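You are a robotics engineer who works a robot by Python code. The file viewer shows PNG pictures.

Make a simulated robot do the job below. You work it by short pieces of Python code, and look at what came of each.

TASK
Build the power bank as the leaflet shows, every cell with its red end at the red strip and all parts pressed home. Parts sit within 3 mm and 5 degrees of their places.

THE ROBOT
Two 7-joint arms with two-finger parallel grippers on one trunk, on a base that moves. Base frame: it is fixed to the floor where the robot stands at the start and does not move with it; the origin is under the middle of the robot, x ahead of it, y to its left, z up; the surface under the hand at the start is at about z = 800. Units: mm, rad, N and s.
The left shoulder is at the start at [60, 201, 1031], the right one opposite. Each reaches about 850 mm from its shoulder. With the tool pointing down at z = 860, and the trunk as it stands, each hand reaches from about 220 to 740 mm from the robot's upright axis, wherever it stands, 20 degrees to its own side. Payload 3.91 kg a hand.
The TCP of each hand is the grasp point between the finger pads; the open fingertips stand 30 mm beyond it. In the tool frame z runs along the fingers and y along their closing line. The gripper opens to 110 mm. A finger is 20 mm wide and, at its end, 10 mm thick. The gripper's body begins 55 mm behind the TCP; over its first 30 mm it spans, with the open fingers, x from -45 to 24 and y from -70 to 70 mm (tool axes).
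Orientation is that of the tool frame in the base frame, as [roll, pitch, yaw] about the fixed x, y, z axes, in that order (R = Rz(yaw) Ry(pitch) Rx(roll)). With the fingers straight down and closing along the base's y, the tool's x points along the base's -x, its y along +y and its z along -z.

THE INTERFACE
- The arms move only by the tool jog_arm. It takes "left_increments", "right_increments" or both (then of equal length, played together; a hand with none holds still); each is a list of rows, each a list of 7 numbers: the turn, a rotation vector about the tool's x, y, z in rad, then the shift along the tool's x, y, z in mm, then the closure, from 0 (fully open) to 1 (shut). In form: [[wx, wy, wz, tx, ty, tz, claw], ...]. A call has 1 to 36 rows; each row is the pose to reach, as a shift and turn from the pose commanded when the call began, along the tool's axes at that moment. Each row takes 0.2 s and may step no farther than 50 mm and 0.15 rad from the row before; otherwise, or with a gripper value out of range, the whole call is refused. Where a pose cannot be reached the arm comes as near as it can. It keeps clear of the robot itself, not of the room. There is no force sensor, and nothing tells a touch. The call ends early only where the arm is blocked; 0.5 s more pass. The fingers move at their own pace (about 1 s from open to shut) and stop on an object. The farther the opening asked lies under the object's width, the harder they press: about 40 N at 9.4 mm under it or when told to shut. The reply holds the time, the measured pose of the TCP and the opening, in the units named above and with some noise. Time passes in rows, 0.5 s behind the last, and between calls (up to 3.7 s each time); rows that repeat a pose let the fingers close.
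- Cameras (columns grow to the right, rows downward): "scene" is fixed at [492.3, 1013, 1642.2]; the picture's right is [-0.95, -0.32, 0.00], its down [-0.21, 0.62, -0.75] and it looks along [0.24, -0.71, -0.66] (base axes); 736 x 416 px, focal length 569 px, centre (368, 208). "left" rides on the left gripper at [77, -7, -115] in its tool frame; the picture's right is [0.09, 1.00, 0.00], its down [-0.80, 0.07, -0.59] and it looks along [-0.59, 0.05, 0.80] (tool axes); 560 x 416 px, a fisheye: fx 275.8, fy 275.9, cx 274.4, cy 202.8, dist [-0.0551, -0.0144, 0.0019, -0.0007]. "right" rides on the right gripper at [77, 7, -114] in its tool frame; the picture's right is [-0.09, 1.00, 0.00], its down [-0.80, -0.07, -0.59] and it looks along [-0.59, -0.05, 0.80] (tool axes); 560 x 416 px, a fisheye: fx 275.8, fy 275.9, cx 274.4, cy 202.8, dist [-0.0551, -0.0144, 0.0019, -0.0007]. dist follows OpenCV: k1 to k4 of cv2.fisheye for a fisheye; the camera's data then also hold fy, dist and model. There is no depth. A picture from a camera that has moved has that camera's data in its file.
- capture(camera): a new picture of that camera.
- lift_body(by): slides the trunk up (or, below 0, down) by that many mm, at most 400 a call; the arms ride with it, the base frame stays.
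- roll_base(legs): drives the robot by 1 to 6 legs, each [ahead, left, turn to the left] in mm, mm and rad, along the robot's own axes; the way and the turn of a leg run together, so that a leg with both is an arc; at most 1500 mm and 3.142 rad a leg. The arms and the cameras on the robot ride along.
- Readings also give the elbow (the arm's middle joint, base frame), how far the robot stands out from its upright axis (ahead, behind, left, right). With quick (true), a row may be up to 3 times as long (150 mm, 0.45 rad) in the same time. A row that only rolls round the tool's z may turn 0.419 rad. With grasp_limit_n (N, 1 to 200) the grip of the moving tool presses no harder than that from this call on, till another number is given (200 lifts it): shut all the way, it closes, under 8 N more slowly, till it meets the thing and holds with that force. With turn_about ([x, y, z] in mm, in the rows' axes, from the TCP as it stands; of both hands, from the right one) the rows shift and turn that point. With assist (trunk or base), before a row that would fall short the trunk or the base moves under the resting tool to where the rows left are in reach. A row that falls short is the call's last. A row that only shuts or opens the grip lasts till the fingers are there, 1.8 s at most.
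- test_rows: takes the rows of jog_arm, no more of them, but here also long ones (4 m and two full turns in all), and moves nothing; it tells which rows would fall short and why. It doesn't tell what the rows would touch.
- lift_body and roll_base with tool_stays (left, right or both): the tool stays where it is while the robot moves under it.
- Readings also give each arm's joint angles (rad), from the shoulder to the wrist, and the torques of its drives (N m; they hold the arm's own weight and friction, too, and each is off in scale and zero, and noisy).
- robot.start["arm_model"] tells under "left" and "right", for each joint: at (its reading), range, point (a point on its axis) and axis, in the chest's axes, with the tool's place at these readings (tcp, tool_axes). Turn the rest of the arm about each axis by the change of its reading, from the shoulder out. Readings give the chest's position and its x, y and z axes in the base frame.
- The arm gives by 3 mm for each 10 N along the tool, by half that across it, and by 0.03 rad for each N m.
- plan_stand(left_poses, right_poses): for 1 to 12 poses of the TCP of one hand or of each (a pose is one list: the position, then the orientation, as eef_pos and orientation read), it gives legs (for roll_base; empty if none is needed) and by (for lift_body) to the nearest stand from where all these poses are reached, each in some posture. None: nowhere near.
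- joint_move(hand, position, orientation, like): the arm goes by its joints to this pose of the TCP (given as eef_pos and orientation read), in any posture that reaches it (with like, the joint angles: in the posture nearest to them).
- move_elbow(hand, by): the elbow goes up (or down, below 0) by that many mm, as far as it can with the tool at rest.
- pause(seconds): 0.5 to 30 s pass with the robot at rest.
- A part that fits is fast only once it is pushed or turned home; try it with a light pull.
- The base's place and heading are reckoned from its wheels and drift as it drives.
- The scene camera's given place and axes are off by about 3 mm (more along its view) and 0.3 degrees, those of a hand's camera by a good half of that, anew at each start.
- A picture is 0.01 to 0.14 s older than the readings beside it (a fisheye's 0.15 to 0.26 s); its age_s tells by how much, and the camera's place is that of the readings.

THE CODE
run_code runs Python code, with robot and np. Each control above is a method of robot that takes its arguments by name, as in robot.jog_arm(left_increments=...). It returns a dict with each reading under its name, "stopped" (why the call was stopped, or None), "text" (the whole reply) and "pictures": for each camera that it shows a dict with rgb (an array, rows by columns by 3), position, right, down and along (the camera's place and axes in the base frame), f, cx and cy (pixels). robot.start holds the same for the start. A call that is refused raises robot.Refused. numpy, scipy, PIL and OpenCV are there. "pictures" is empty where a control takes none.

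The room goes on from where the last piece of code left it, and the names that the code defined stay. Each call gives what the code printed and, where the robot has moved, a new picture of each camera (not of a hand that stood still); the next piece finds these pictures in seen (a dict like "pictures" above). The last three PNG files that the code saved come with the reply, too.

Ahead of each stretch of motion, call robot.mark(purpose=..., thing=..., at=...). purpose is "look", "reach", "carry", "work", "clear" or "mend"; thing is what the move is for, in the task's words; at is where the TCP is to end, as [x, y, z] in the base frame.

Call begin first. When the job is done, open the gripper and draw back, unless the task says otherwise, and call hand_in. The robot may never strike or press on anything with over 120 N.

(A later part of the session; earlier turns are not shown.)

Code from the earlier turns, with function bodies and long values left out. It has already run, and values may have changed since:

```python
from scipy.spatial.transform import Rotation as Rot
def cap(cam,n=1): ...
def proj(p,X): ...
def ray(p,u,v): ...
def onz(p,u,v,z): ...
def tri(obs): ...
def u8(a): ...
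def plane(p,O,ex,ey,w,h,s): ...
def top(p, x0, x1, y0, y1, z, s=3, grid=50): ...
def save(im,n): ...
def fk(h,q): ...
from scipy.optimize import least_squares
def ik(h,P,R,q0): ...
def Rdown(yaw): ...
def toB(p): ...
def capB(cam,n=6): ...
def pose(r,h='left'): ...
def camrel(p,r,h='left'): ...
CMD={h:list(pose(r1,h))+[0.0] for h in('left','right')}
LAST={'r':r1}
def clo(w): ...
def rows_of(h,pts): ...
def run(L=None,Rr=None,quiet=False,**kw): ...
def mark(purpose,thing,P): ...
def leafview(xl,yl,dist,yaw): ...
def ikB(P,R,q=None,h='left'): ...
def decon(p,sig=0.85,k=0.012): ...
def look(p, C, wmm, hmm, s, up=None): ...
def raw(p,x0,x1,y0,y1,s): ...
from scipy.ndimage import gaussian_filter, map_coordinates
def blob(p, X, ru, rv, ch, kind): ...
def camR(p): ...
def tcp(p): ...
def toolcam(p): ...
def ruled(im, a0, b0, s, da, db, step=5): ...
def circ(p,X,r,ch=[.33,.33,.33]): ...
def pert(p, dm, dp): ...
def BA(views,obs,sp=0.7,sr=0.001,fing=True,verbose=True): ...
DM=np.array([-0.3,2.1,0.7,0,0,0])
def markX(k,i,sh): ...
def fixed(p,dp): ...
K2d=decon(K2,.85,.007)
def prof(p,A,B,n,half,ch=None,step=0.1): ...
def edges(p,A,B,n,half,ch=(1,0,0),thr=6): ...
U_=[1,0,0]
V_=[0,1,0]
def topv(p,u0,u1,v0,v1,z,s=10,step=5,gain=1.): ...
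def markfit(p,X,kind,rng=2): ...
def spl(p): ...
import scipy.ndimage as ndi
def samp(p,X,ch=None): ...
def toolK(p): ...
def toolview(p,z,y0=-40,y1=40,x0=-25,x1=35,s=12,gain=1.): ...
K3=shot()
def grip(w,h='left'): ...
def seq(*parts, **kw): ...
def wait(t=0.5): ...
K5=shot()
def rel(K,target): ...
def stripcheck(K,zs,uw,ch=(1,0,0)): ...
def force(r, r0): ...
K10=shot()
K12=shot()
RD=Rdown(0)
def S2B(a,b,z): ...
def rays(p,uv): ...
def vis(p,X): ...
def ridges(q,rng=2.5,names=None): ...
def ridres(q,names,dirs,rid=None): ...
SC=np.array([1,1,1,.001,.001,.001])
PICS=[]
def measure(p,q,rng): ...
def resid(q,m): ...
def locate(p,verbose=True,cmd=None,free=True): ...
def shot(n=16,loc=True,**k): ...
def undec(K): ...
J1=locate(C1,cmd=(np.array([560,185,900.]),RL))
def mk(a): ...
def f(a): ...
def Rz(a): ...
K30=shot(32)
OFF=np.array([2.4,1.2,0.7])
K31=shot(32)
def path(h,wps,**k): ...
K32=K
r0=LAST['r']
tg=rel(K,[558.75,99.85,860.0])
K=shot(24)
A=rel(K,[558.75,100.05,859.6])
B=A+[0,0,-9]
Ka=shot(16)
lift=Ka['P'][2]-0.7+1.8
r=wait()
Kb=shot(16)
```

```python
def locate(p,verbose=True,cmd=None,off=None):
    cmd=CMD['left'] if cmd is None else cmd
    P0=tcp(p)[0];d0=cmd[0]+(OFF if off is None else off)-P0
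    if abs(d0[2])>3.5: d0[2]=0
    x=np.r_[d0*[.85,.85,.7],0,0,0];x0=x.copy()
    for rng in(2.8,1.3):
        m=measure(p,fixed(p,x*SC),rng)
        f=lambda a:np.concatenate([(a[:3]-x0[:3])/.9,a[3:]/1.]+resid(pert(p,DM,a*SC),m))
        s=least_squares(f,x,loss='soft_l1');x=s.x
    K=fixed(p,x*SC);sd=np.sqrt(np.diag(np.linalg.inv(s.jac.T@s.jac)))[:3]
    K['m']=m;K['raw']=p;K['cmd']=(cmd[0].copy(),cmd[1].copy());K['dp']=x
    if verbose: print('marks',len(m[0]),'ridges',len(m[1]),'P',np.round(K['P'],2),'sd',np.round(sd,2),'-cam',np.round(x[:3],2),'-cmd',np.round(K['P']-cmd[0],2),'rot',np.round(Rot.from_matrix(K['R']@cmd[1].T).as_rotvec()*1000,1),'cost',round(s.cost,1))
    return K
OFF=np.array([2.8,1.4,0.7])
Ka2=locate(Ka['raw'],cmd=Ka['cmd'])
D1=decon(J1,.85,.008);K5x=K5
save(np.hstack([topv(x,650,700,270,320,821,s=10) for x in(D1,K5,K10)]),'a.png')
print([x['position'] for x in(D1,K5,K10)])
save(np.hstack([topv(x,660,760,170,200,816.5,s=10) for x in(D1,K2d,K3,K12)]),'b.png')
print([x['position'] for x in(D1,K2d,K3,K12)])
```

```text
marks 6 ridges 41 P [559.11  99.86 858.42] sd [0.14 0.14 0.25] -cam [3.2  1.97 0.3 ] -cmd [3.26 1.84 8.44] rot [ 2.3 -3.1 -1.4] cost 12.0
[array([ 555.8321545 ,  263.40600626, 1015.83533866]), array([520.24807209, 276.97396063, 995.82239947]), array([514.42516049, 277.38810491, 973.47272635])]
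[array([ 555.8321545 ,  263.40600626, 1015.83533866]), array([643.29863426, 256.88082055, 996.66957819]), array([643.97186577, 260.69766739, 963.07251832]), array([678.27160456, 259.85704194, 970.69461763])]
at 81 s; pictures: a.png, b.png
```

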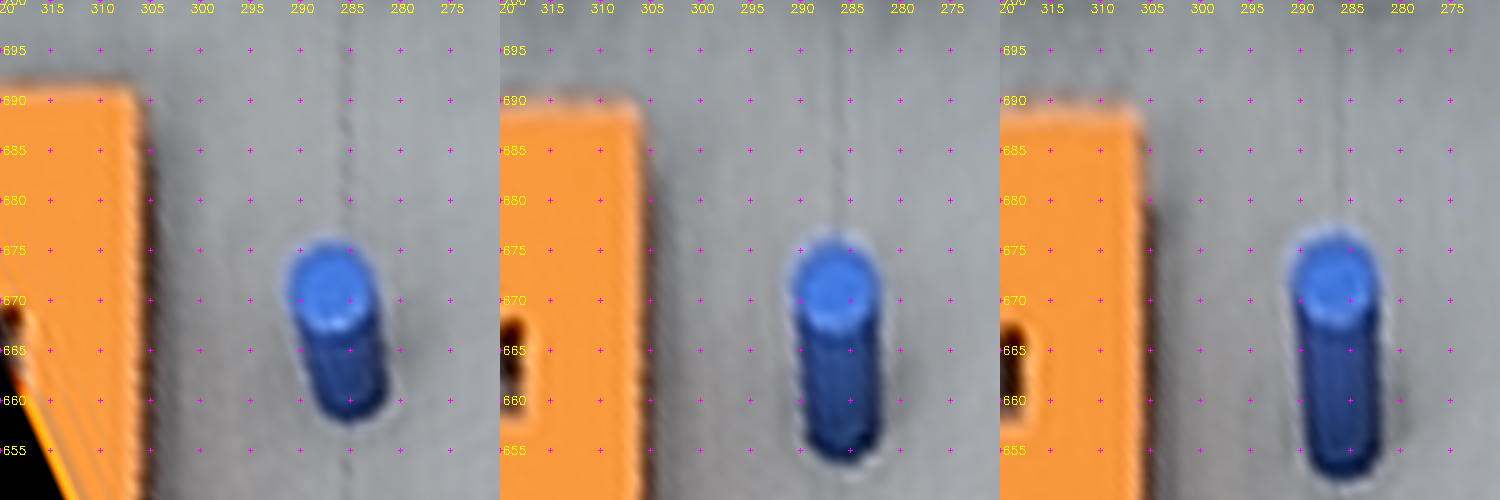

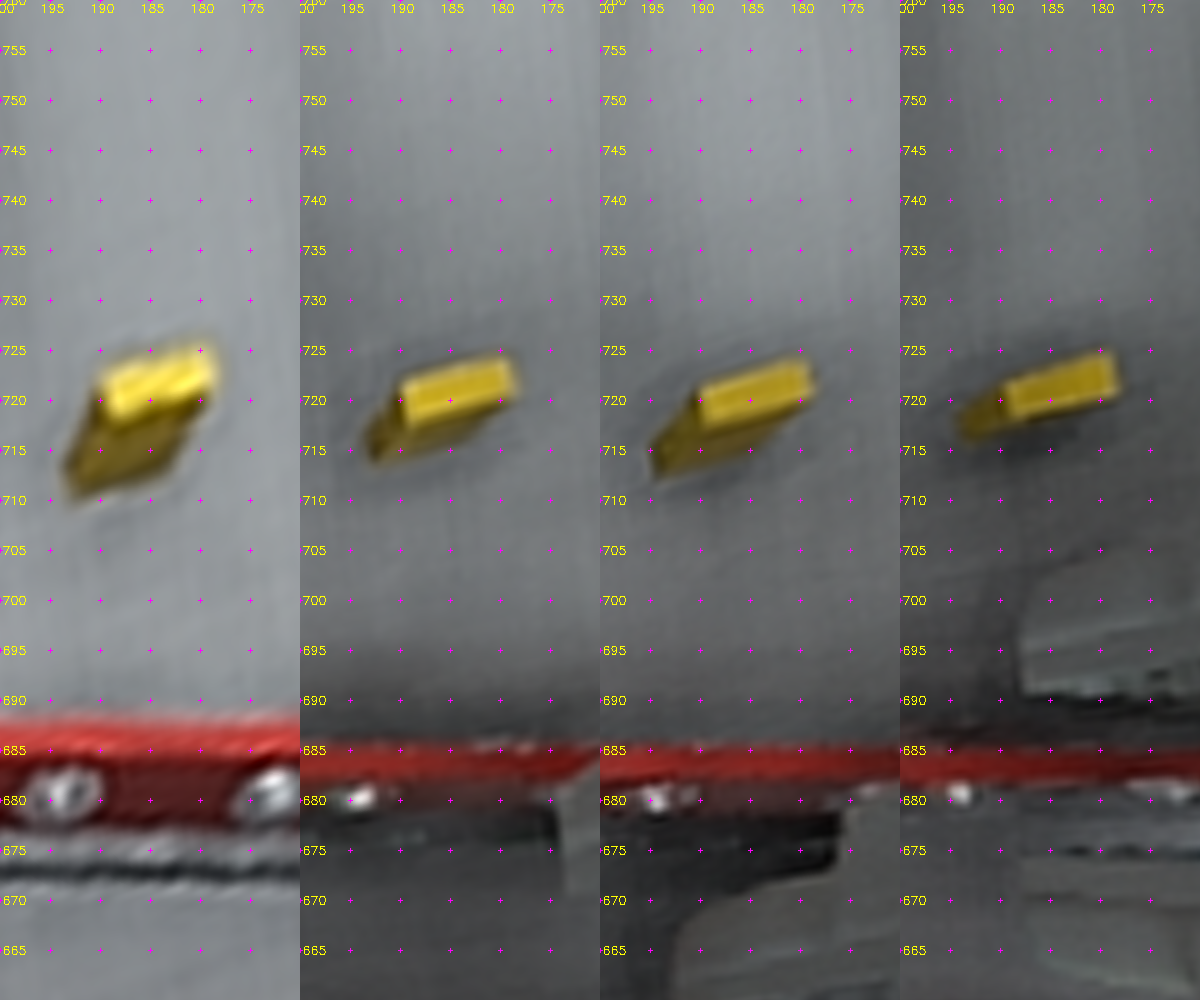

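```python
P=CMD['left'][0]+[0,0,-1.6];R=CMD['left'][1]
mark('clear','end plate',P+[0,0,20])
r=run([(P,R,1.0),(P,R,clo(16))],quiet=True)
tg=np.array([671,286.6,858])-OFF
mark('reach','button',tg)
r=seq([dict(P=P+[0,0,13],v=8),dict(P=[570,125,881],v=22),dict(P=[660,272,874],R=RD,v=42),dict(P=tg+[0,0,5],v=14),dict(P=tg,v=5)]);wait()
K=shot(24)
save(toolview(K,K['P'][2]-821.7,y0=-25,y1=30,x0=-25,x1=25,s=16,gain=1.1),'a.png')
```

```text
t 85.1 rows 11 cmd [668.2 285.2 857.3] meas [667.2 284.6 857.4] rot err [-0.0006  0.003  -0.0036] open 15.7 tq [-4.6, -11.31, 1.95, -5.79, -0.05, 0.1, 0.12]
t 85.6 meas [667.3 284.5 857.4] open 15.7 tq [-4.1, -11.83, 2.24, -5.84, 0.05, 0.18, 0.07]
marks 5 ridges 13 P [669.37 285.67 856.69] sd [0.11 0.18 0.38] -cam [1.78 0.3  0.27] -cmd [ 1.17  0.47 -0.61] rot [-0.1  1.1 -2.3] cost 4.1
at 86 s; pictures: scene, left, a.png
```

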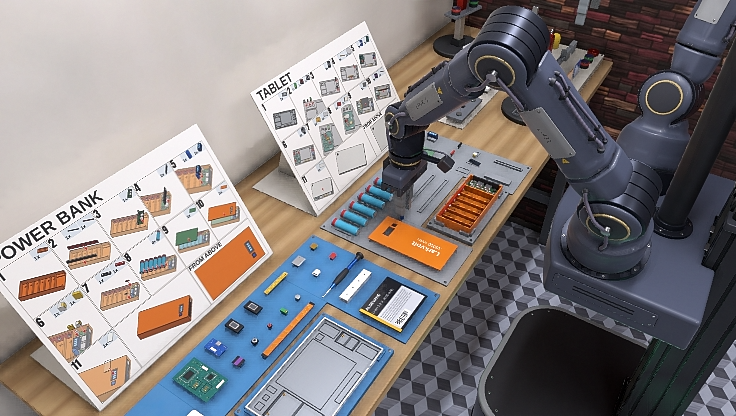

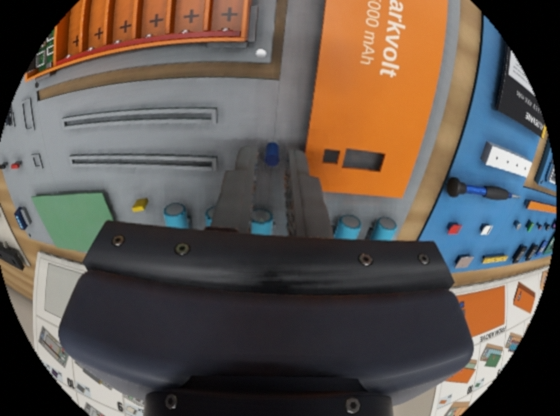

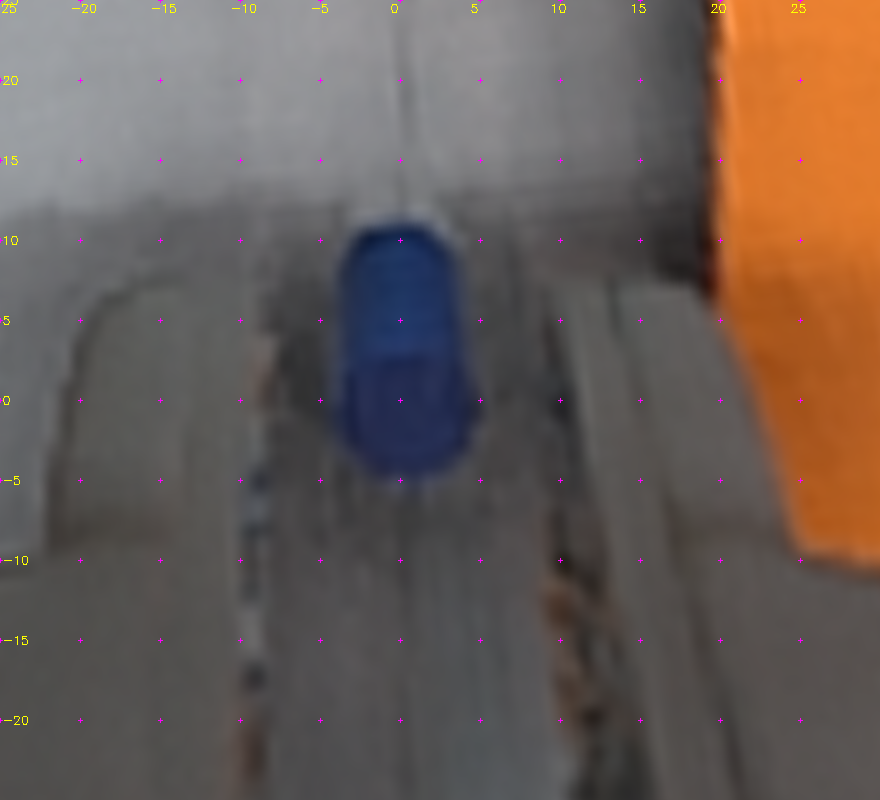

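```python
P=rel(K,K['P']+[0.8,0.4,-9.7])
mark('reach','button',P)
r=seq([dict(P=P,v=5)],0,grasp_limit_n=30)
tg=np.array([536.3,125.0,867.5])-OFF
mark('carry','button',tg)
r=seq([dict(P=P+[0,0,14],v=8),dict(P=[650,268,886],v=24),dict(P=[545,138,886],v=42),dict(P=tg+[0,0,13],v=12),dict(P=tg,v=6)]);wait()
K=shot(32)
save(np.hstack([topv(K,515,560,105,145,822.3,s=18,gain=1.5),topv(K30,515,560,105,145,822.3,s=18,gain=1.2)]),'a.png')
save(np.hstack([toolview(K,z,y0=-15,y1=15,x0=-15,x1=25,s=20,gain=1.8) for z in(25.3,42.3)]),'b.png')
```

```text
t 87.7 rows 5 cmd [669.  285.6 847.6] meas [667.5 285.5 849.4] rot err [ 0.0006  0.004  -0.0016] open 7.3 tq [-4.39, -12.0, 2.24, -5.81, 0.05, 0.23, 0.09]
t 90.8 rows 13 cmd [533.5 123.6 866.8] meas [533.  124.5 868.6] rot err [ 0.0006  0.004  -0.0016] open 7.3 tq [-2.51, -8.57, 1.78, -5.41, 0.07, 0.28, 0.03]
t 91.3 meas [533.2 124.5 868.7] open 7.3 tq [-2.97, -8.72, 1.73, -5.16, 0.04, 0.18, 0.08]
marks 10 ridges 31 P [536.27 125.79 866.87] sd [0.16 0.16 0.29] -cam [ 2.53  1.16 -0.39] -cmd [2.77 2.19 0.07] rot [ 2.1  3.2 -3.7] cost 7.6
at 91 s; pictures: scene, left, a.png, b.png
```

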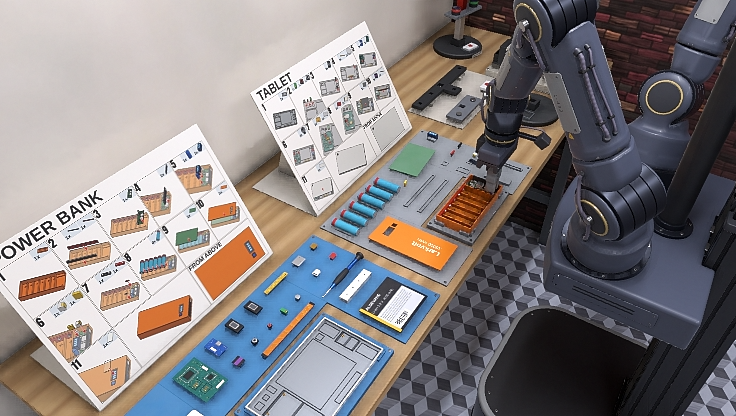

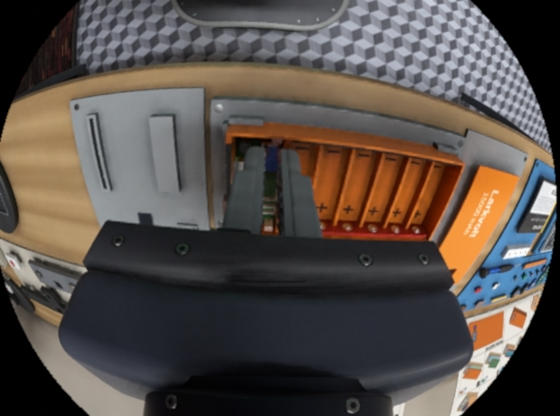

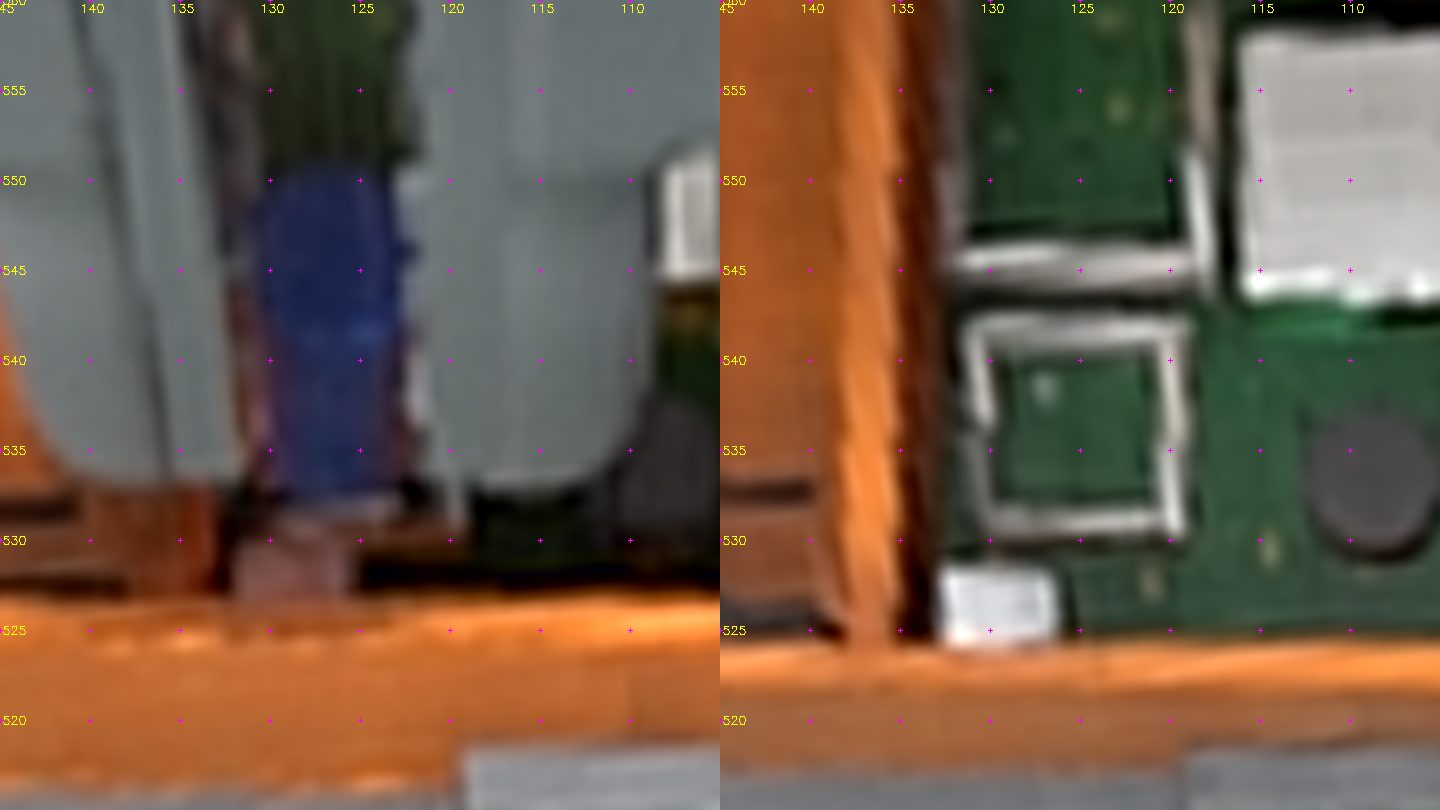

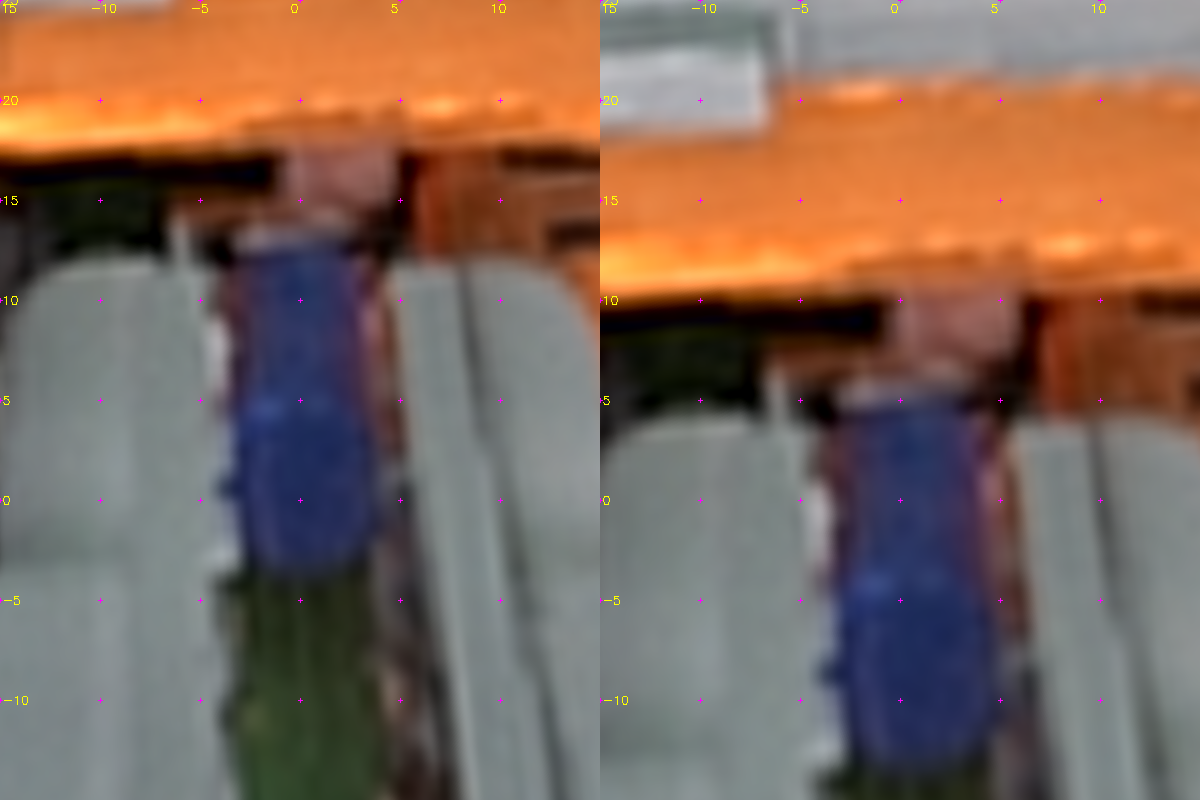

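```python
tg=rel(K,[536.85,124.9,861.6])
mark('carry','button',tg)
r0=LAST['r']
r=seq([dict(P=tg+[0,0,4.3],v=1.2),dict(P=tg,v=2)]);r=wait();print(force(r,r0))
K=shot(24)
save(np.hstack([topv(K,515,560,105,145,822.3,s=18,gain=1.5),toolview(K,42.3,y0=-15,y1=15,x0=-15,x1=25.5,s=20,gain=1.8)]),'a.png')
```

```text
t 92.4 rows 5 cmd [534.1 122.7 861.5] meas [532.8 122.  862.9] rot err [ 0.0006  0.004  -0.0016] open 7.3 tq [-2.13, -7.51, 1.39, -5.49, -0.07, 0.0, 0.04]
t 92.9 meas [532.9 122.  862.9] open 7.3 tq [-2.47, -8.0, 1.48, -5.1, -0.03, 0.03, 0.03]
[-0.9  0.3  3.3]
marks 7 ridges 30 P [537.06 124.72 863.44] sd [0.17 0.16 0.31] -cam [ 2.31  0.84 -0.53] -cmd [2.98 2.01 1.91] rot [ 2.7  2.  -2.4] cost 5.8
at 93 s; pictures: scene, left, a.png
```

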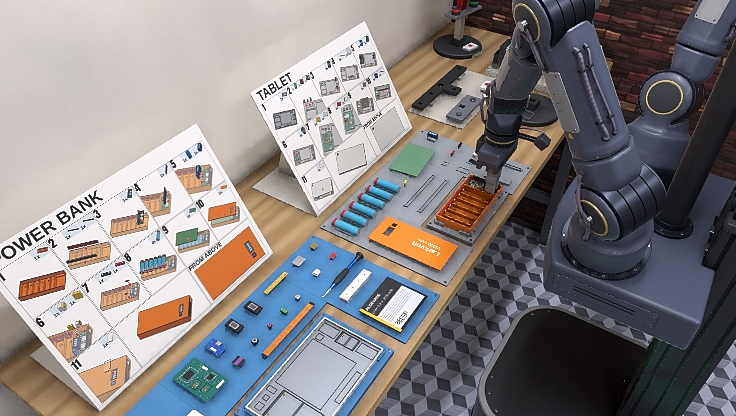

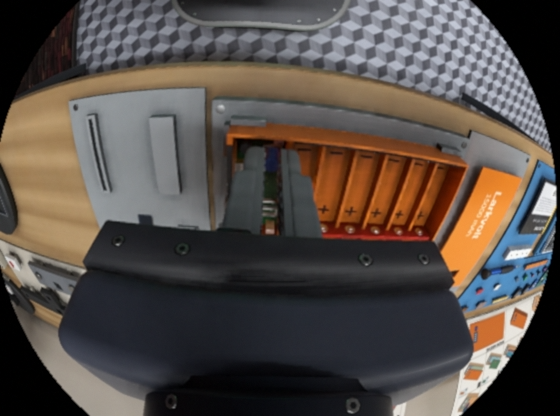

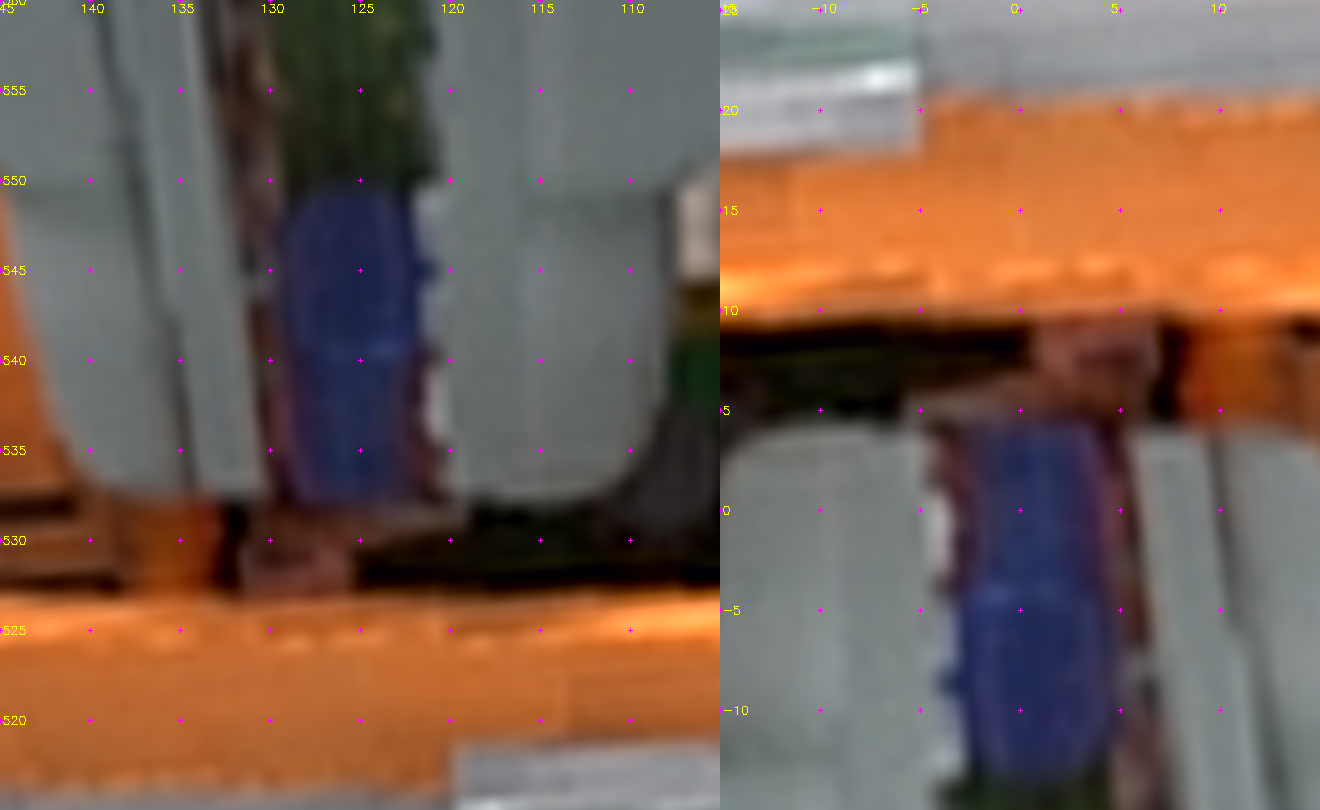

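```python
def press(thing,depth=7.5,pull=True,zoff=0.6,v=3):
    A=CMD['left'][0].copy();B=A+[0,0,-depth];mark('work',thing,B)
    seq([dict(P=B,v=v)],quiet=True);r=wait();print('F',force(r,r0));Ka=shot(16);Kb=None
    if pull:
        seq([dict(P=[B[0],B[1],Ka['P'][2]-zoff+2.3],v=4)],quiet=True);r=wait();print('F',force(r,r0));Kb=shot(16)
    return Ka,Kb
Ka,Kb=press('button',6.5)
save(np.hstack([topv(x,515,560,105,145,822.3,s=18,gain=1.5) for x in(Ka,Kb)]),'a.png')
```

```text
t 94.3 meas [532.7 121.6 862.6] open 7.3 tq [-1.78, -2.83, 1.07, -2.63, 0.24, -0.54, 0.07]
F [-0.3  3.7 21.5]
marks 7 ridges 30 P [536.87 124.61 863.32] sd [0.16 0.16 0.3 ] -cam [ 4.18  1.56 -0.21] -cmd [2.79 1.9  8.29] rot [ 5.1 -1.1 -3.2] cost 5.9
t 95.9 meas [533.7 122.1 864.7] open 7.3 tq [-3.18, -8.79, 1.99, -4.75, 0.17, 0.26, 0.08]
F [ 1.2  0.2 -0.7]
marks 7 ridges 31 P [536.38 124.49 865.16] sd [0.16 0.15 0.3 ] -cam [3.06 1.08 0.9 ] -cmd [2.3  1.77 0.14] rot [ 1.6  2.8 -3.7] cost 7.8
at 96 s; pictures: scene, a.png
```

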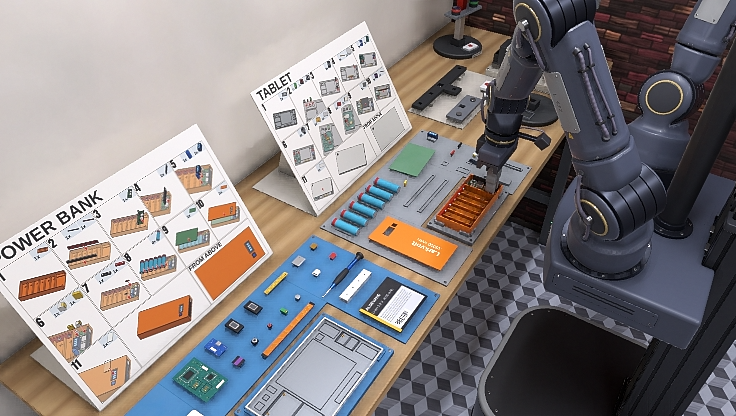

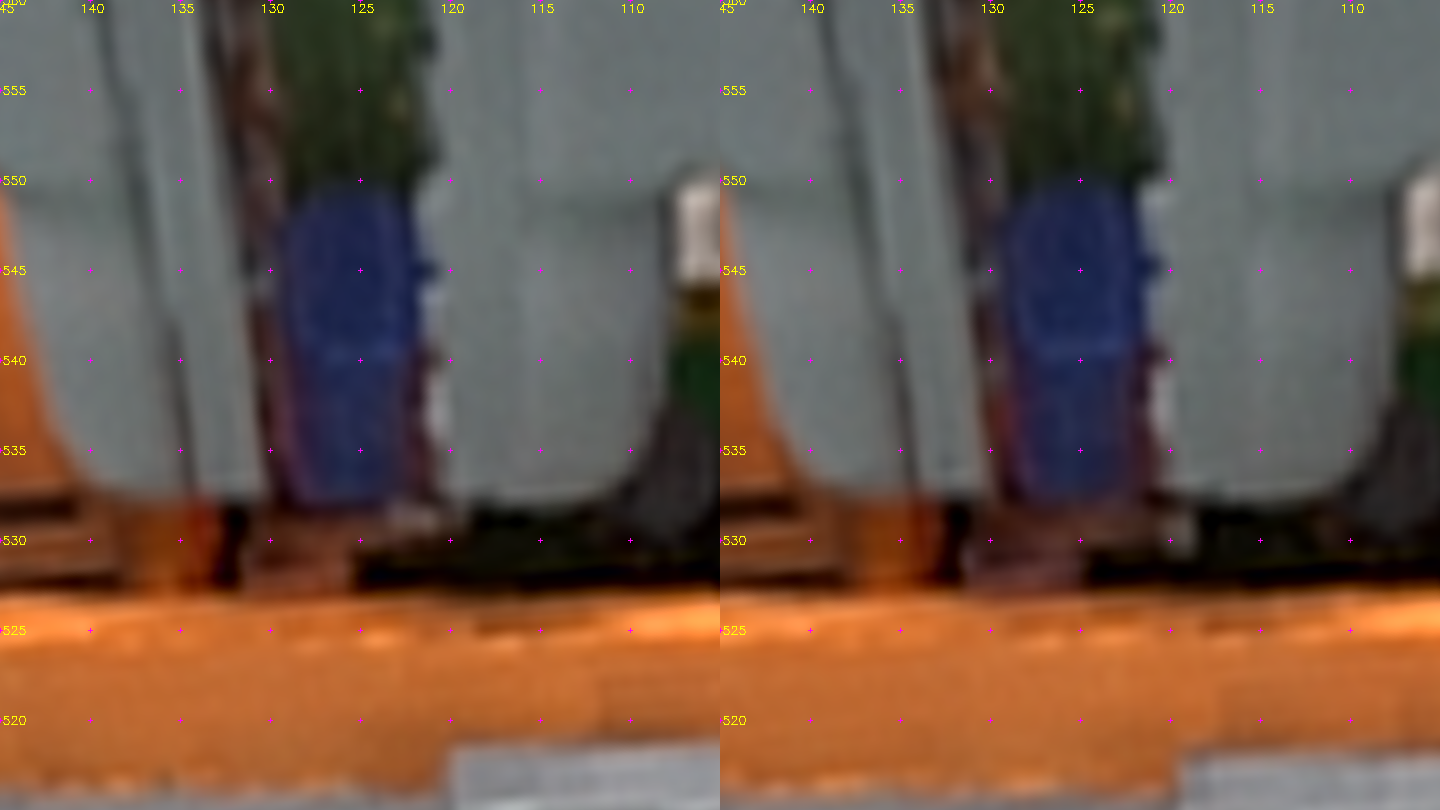

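```python
K31=decon(locate(K31['raw'],cmd=K31['cmd']),.85,.008)
print(K30['position'],K31['position'],K32['position'])
save(np.hstack([topv(x,520,600,98,138,821.5,s=12.5,gain=g_) for x,g_ in((K30,1.2),(K31,1.2),(K32,1.2))]),'a.png')
g=(.5,0,.5)
for nm,x in(('K30',K30),('K31',K31),('K32',K32)):
    print(nm,'btn v',edges(x,[533.5,125,821.5],[539,125,821.5],V_,8,g,20))
    print(nm,'btn u',edges(x,[536,122.5,821.5],[536,128,821.5],U_,8,g,20))
    print(nm,'dsp v',edges(x,[550,125,821.5],[568,125,821.5],V_,9,g,15))
    print(nm,'dsp u',edges(x,[559,121.5,821.5],[559,128,821.5],U_,17,g,20))
print([ (i,np.round(x['P'],1).tolist()) for i,x in enumerate(PICS)])
```

```text
marks 0 ridges 23 P [548.88 -17.18 861.51] sd [0.3  0.66 0.58] -cam [ 2.46  0.55 -0.51] -cmd [2.58 1.52 1.21] rot [ 2.2 -1.4 -2. ] cost 0.3
[482.64303179 101.50276779 991.71253915] [472.01310846 -21.93372713 975.68896996] [482.67805577  95.35122406 992.8485498 ]
K30 btn v [(119.5, 107), (120.6, -117), (128.8, -20), (130.1, 92), (131.1, -69)]
K30 btn u [(529.4, -27), (530.6, 119), (531.8, -92), (533.2, 20), (539.5, -20), (541.0, 78), (542.9, -100)]
K30 dsp v [(116.2, -90), (117.4, 78), (119.1, -63), (131.3, 26)]
K30 dsp u [(542.9, -105), (544.2, 96), (546.8, -107), (548.1, 22), (571.5, 22), (574.3, -22)]
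K31 btn v [(118.9, -29), (120.9, 73), (122.9, -60), (129.6, -21), (131.8, 67)]
K31 btn u [(530.5, 104), (532.4, -105), (533.9, 23), (541.4, 64), (543.2, -102)]
K31 dsp v [(119.1, 31), (121.1, -78), (130.9, -15), (133.0, 46)]
K31 dsp u [(543.2, -101), (544.9, 97), (546.9, -112), (548.5, 24), (571.1, 23), (573.5, 85), (575.1, -139)]
K32 btn v [(118.2, -21), (119.5, 113), (121.1, -99), (122.3, 23), (126.8, 21), (128.9, -28), (130.2, 108), (131.9, -114)]
K32 btn u [(528.1, -23), (530.7, 81), (531.9, -96), (539.5, -27), (541.1, 86), (542.8, -141)]
K32 dsp v [(116.3, -70), (117.8, 92), (119.2, -78), (131.6, 25), (133.0, -15)]
K32 dsp u [(542.8, -142), (544.1, 111), (546.5, -124), (547.9, 28), (573.0, 57), (574.3, -73)]
[(0, [553.3, 13.2, 840.2]), (1, [559.2, 108.9, 874.4]), (2, [559.7, 109.3, 860.9]), (3, [559.2, 108.9, 852.6]), (4, [559.3, 109.0, 852.6]), (5, [559.1, 106.2, 877.3]), (6, [548.8, -17.4, 861.7]), (7, [559.3, 100.1, 878.5]), (8, [558.5, 99.8, 874.1]), (9, [558.5, 100.6, 859.9]), (10, [555.9, 99.7, 858.5]), (11, [559.1, 99.8, 859.0]), (12, [669.4, 285.7, 856.7]), (13, [536.3, 125.8, 866.9]), (14, [537.1, 124.7, 863.4]), (15, [536.9, 124.6, 863.3]), (16, [536.4, 124.5, 865.2])]
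at 96 s; pictures: a.png
```

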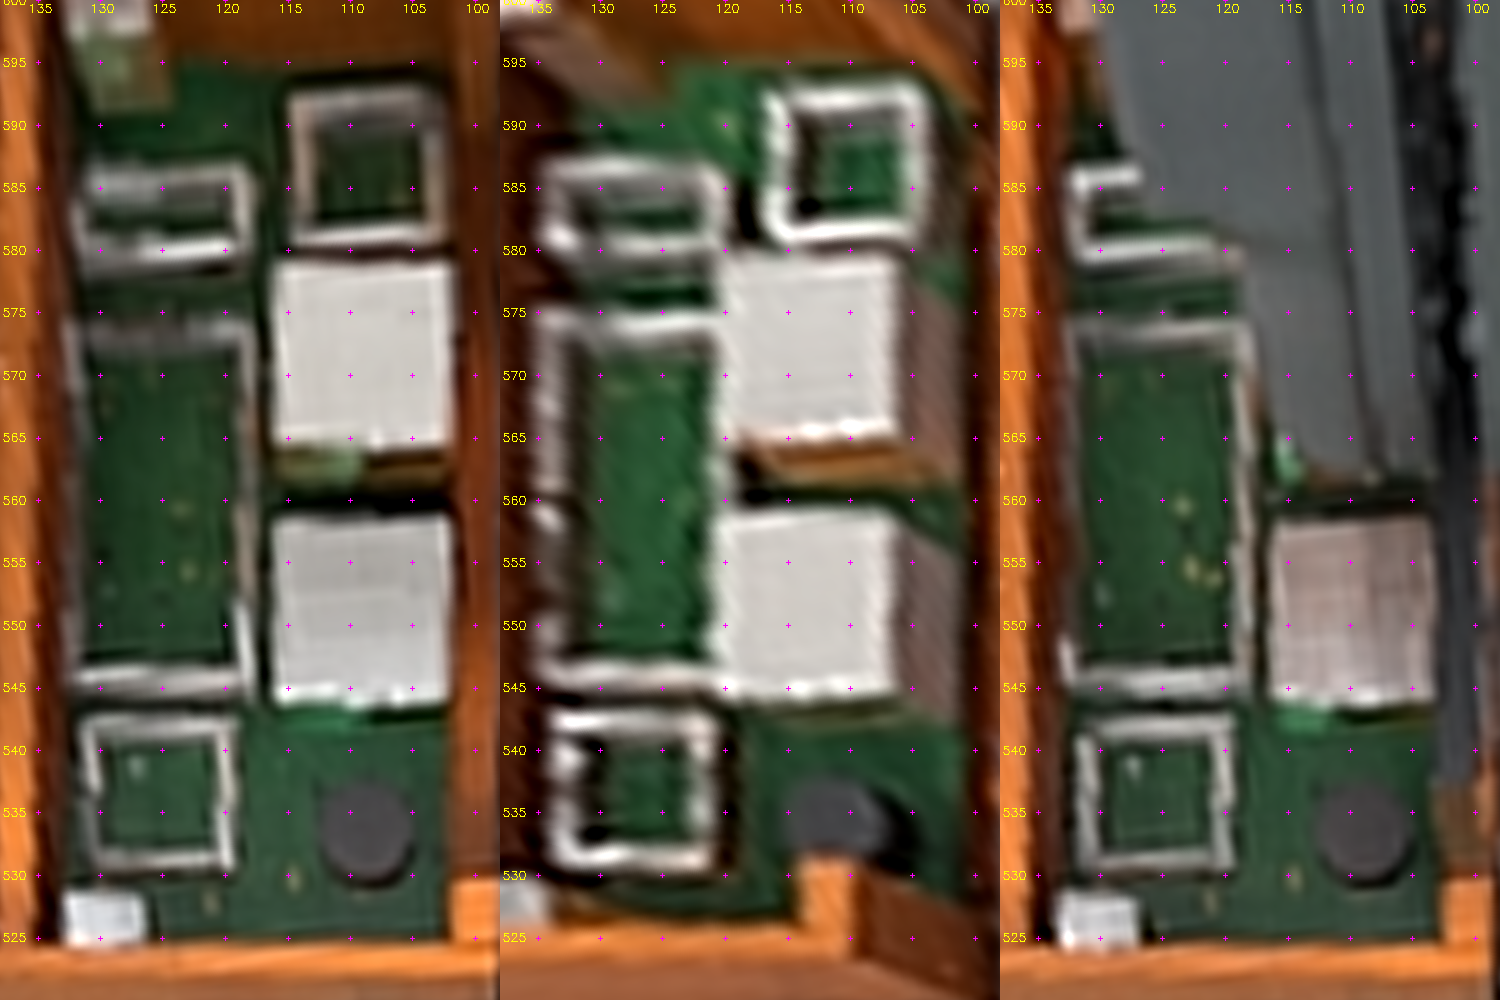

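```python
save(np.hstack([toolview(x,26,y0=-9,y1=9,x0=-12,x1=24,s=21,gain=2.0) for x in PICS[13:17]]),'a.png')
for x in PICS[13:17]:
    T=toolK(x);print(edges(T,[4,-1.5,26],[4,2,26],U_,12,(-1,0,1),4))
```

```text
[(-3.7, 15), (5.2, -4), (13.1, -25)]
[(-3.7, 14), (11.9, -26), (15.0, 6)]
[(-3.8, 16), (4.9, -4), (12.2, -27), (15.0, 9)]
[(-3.7, 15), (5.1, -4), (11.8, -25), (14.1, 6), (15.0, 6)]
at 96 s; pictures: a.png
```

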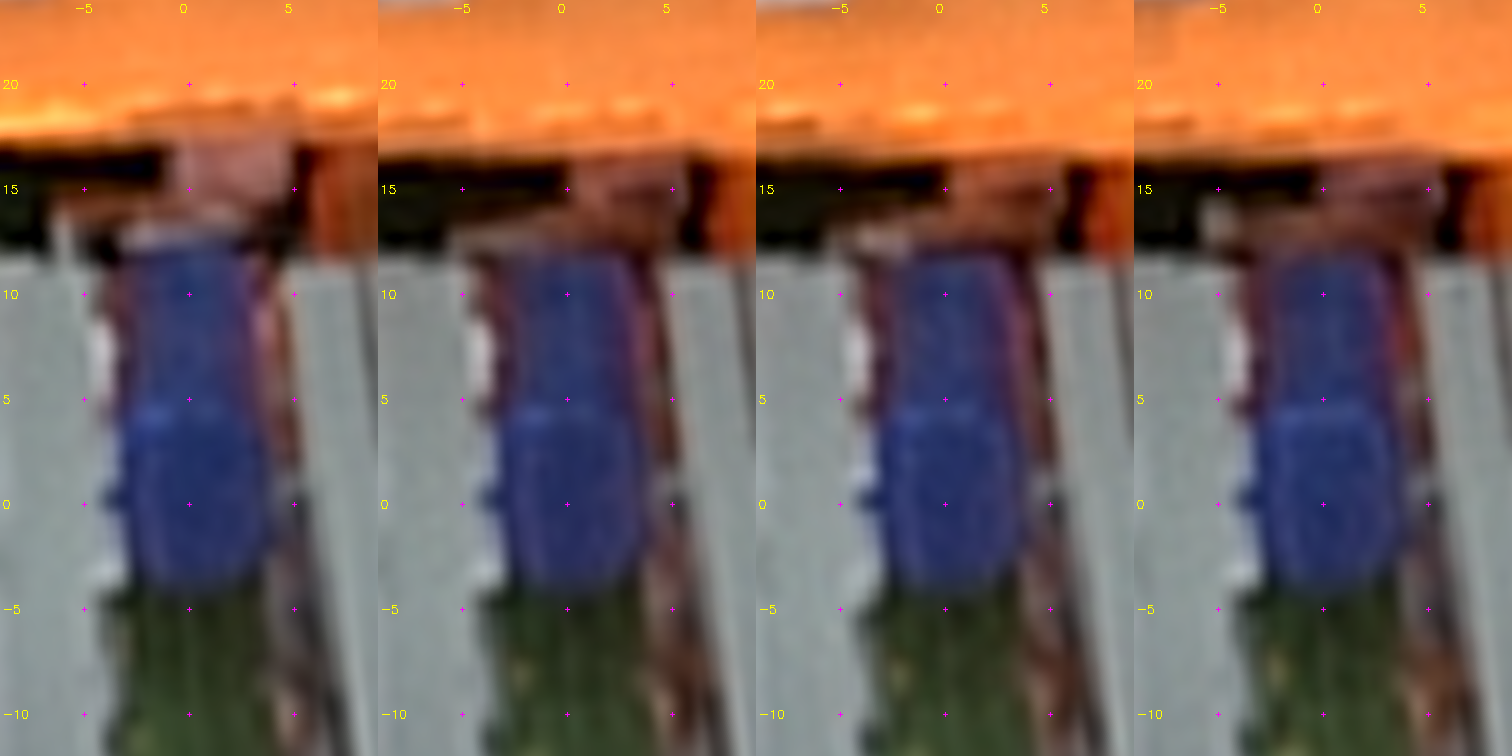

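```python
A=rel(Kb,[536.45,124.85,863.0])
mark('mend','button',A)
seq([dict(P=A,v=1.5)],quiet=True,grasp_limit_n=45)
Ka,Kb=press('button',12.5)
save(np.hstack([topv(x,510,560,100,140,822.3,s=18,gain=1.5) for x in(Ka,Kb)]),'a.png')
```

```text
t 98.6 meas [532.8 122.2 859.4] open 7.6 tq [-1.64, -2.72, 1.19, -2.17, 0.36, -0.57, 0.09]
F [ 0.5  4.2 22.6]
marks 10 ridges 28 P [537.03 125.02 858.97] sd [0.15 0.14 0.27] -cam [3.53 2.49 0.59] -cmd [2.88 1.94 8.61] rot [ 7.  -0.4 -4.7] cost 5.7
t 100.1 meas [533.  122.5 862.7] open 7.6 tq [-2.88, -8.83, 1.81, -5.29, 0.06, 0.24, 0.1]
F [ 0.2 -0.2 -0.9]
marks 9 ridges 29 P [536.41 124.88 860.48] sd [0.2  0.17 0.37] -cam [ 2.06  0.57 -2.09] -cmd [ 2.25  1.81 -0.19] rot [ 2.9  0.6 -7.3] cost 17.2
at 100 s; pictures: scene, left, a.png
```

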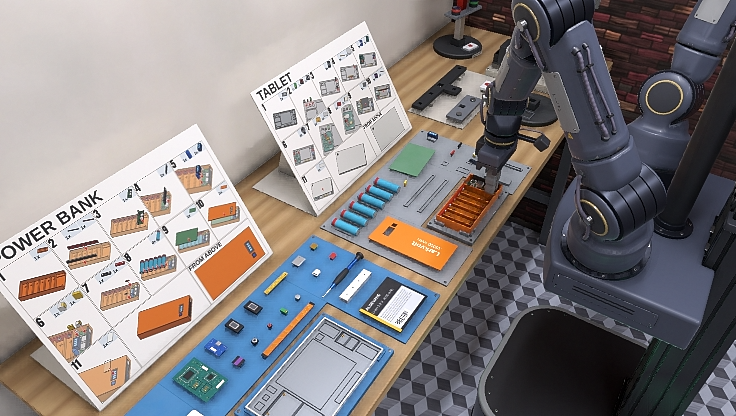

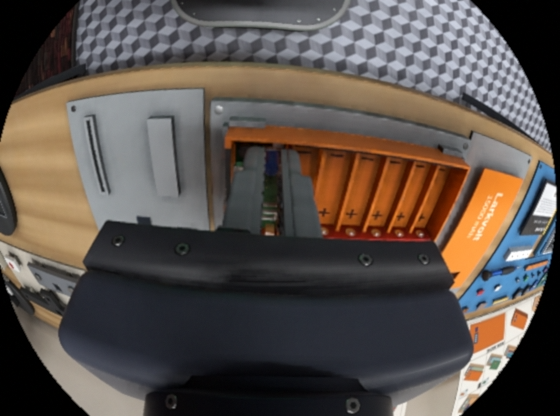

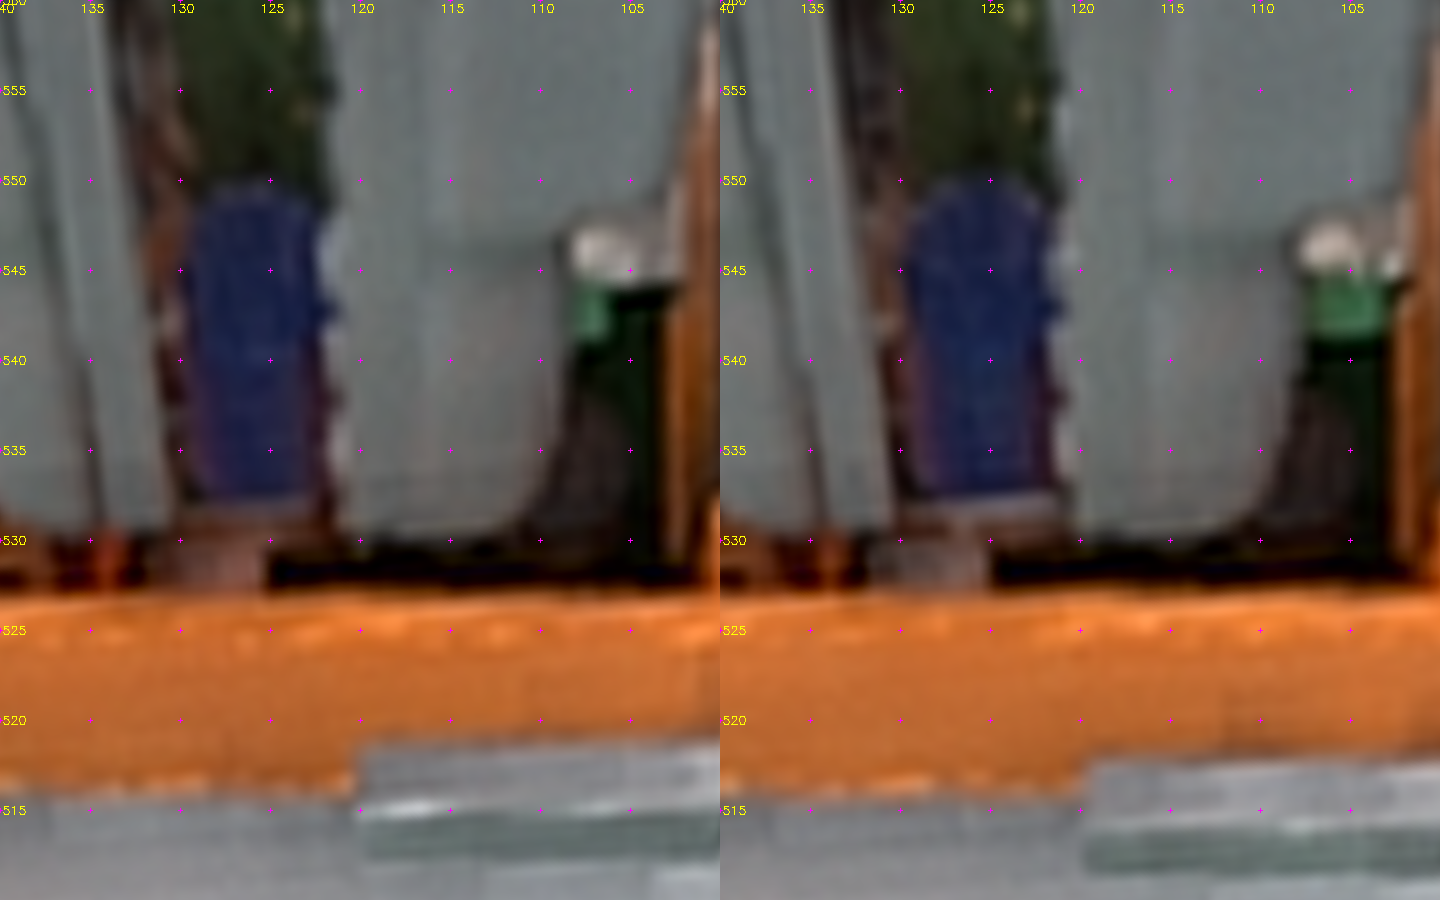

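```python
def flow(A,B,box):
    x0,x1,y0,y1=box;a=A['raw']['rgb'].mean(2).astype(np.float32);b=B['raw']['rgb'].mean(2).astype(np.float32)
    gx,gy=np.meshgrid(np.arange(x0,x1),np.arange(y0,y1));t=a[y0:y1,x0:x1].ravel()
    sb=ndi.spline_filter(b.astype(float),3)
    def f(d):
        s=map_coordinates(sb,[gy+d[1],gx+d[0]],order=3,prefilter=False).ravel();M=np.c_[s,np.ones_like(s)];return M@np.linalg.lstsq(M,t,rcond=None)[0]-t
    return np.round(least_squares(f,[0.01,0.01],diff_step=None,x_scale=1).x,2)
def boxat(K,X,h=7):
    u,v=np.round(proj(K,X)).astype(int);return(u-h,u+h,v-h,v+h)
pts={'jig screw':[511.5,91,815],'mat block':[518,48,811],'near post':[521,100,835.5],'rib4 near':[527,157,830],'plus4':[582,168,815.3],'plus1':[582,233,815.3],'minus1':[535,233,815.3]}
for nm,(A,B) in(('button 1',PICS[15:17]),('button 2',PICS[17:19]),('plate',(Ka2,PICS[11])),('pcb',PICS[3:5])):
    print(nm,{k:flow(A,B,boxat(A,X)).tolist() for k,X in pts.items()})
```

```text
button 1 {'jig screw': [0.2, -0.84], 'mat block': [1.65, -0.67], 'near post': [-0.09, -0.01], 'rib4 near': [-0.25, -0.17], 'plus4': [-0.35, -0.43], 'plus1': [-0.48, -0.59], 'minus1': [-0.55, -0.25]}
button 2 {'jig screw': [0.26, -1.22], 'mat block': [0.9, -1.41], 'near post': [0.18, 0.38], 'rib4 near': [-0.15, 0.0], 'plus4': [-0.01, -0.26], 'plus1': [-0.05, -0.74], 'minus1': [-0.17, -0.34]}
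plate {'jig screw': [-0.39, -0.33], 'mat block': [0.44, -0.62], 'near post': [-0.08, -0.26], 'rib4 near': [-0.34, -0.55], 'plus4': [-0.24, -0.27], 'plus1': [-0.37, -0.71], 'minus1': [-0.77, -0.66]}
pcb {'jig screw': [0.09, -0.47], 'mat block': [0.77, -0.69], 'near post': [-0.04, -0.13], 'rib4 near': [-0.08, -0.2], 'plus4': [-0.01, -0.03], 'plus1': [0.01, -0.13], 'minus1': [-0.08, -0.17]}
at 100 s; pictures: none, as the robot has not moved
```

```python
P=CMD['left'][0]+[0,0,-1.5];R=CMD['left'][1]
mark('clear','button',P+[0,0,20])
r=run([(P,R,1.0),(P,R,clo(14))],quiet=True)
tg=np.array([762,-18,868])-[2,1,0.3]
mark('reach','display',tg)
r=seq([dict(P=P+[0,0,14],v=8),dict(P=[552,112,884],v=22,c=clo(30)),dict(P=[745,-8,878],R=RD,v=44),dict(P=tg,v=10)]);wait()
K=shot(32,off=np.array([2,1,.3]));K40=K
save(topv(K,660,800,-50,60,810,s=10,gain=1.2),'a.png')
```

```text
t 103.7 rows 12 cmd [760.  -19.  867.7] meas [758.2 -18.3 867.4] rot err [ 0.0016  0.001  -0.0016] open 30.3 tq [-5.67, -17.52, 2.19, -7.17, -0.03, 0.11, 0.11]
t 104.2 meas [758.2 -18.2 867.5] open 30.3 tq [-5.62, -17.51, 2.24, -7.21, 0.05, 0.18, 0.07]
marks 0 ridges 0 P [761.54 -18.08 868.02] sd [0.9 0.9 0.9] -cam [ 2.62  0.45 -0.04] -cmd [1.54 0.92 0.32] rot [ 2.  -1.9 -3.6] cost 0.0
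at 104 s; pictures: scene, left, a.png
```

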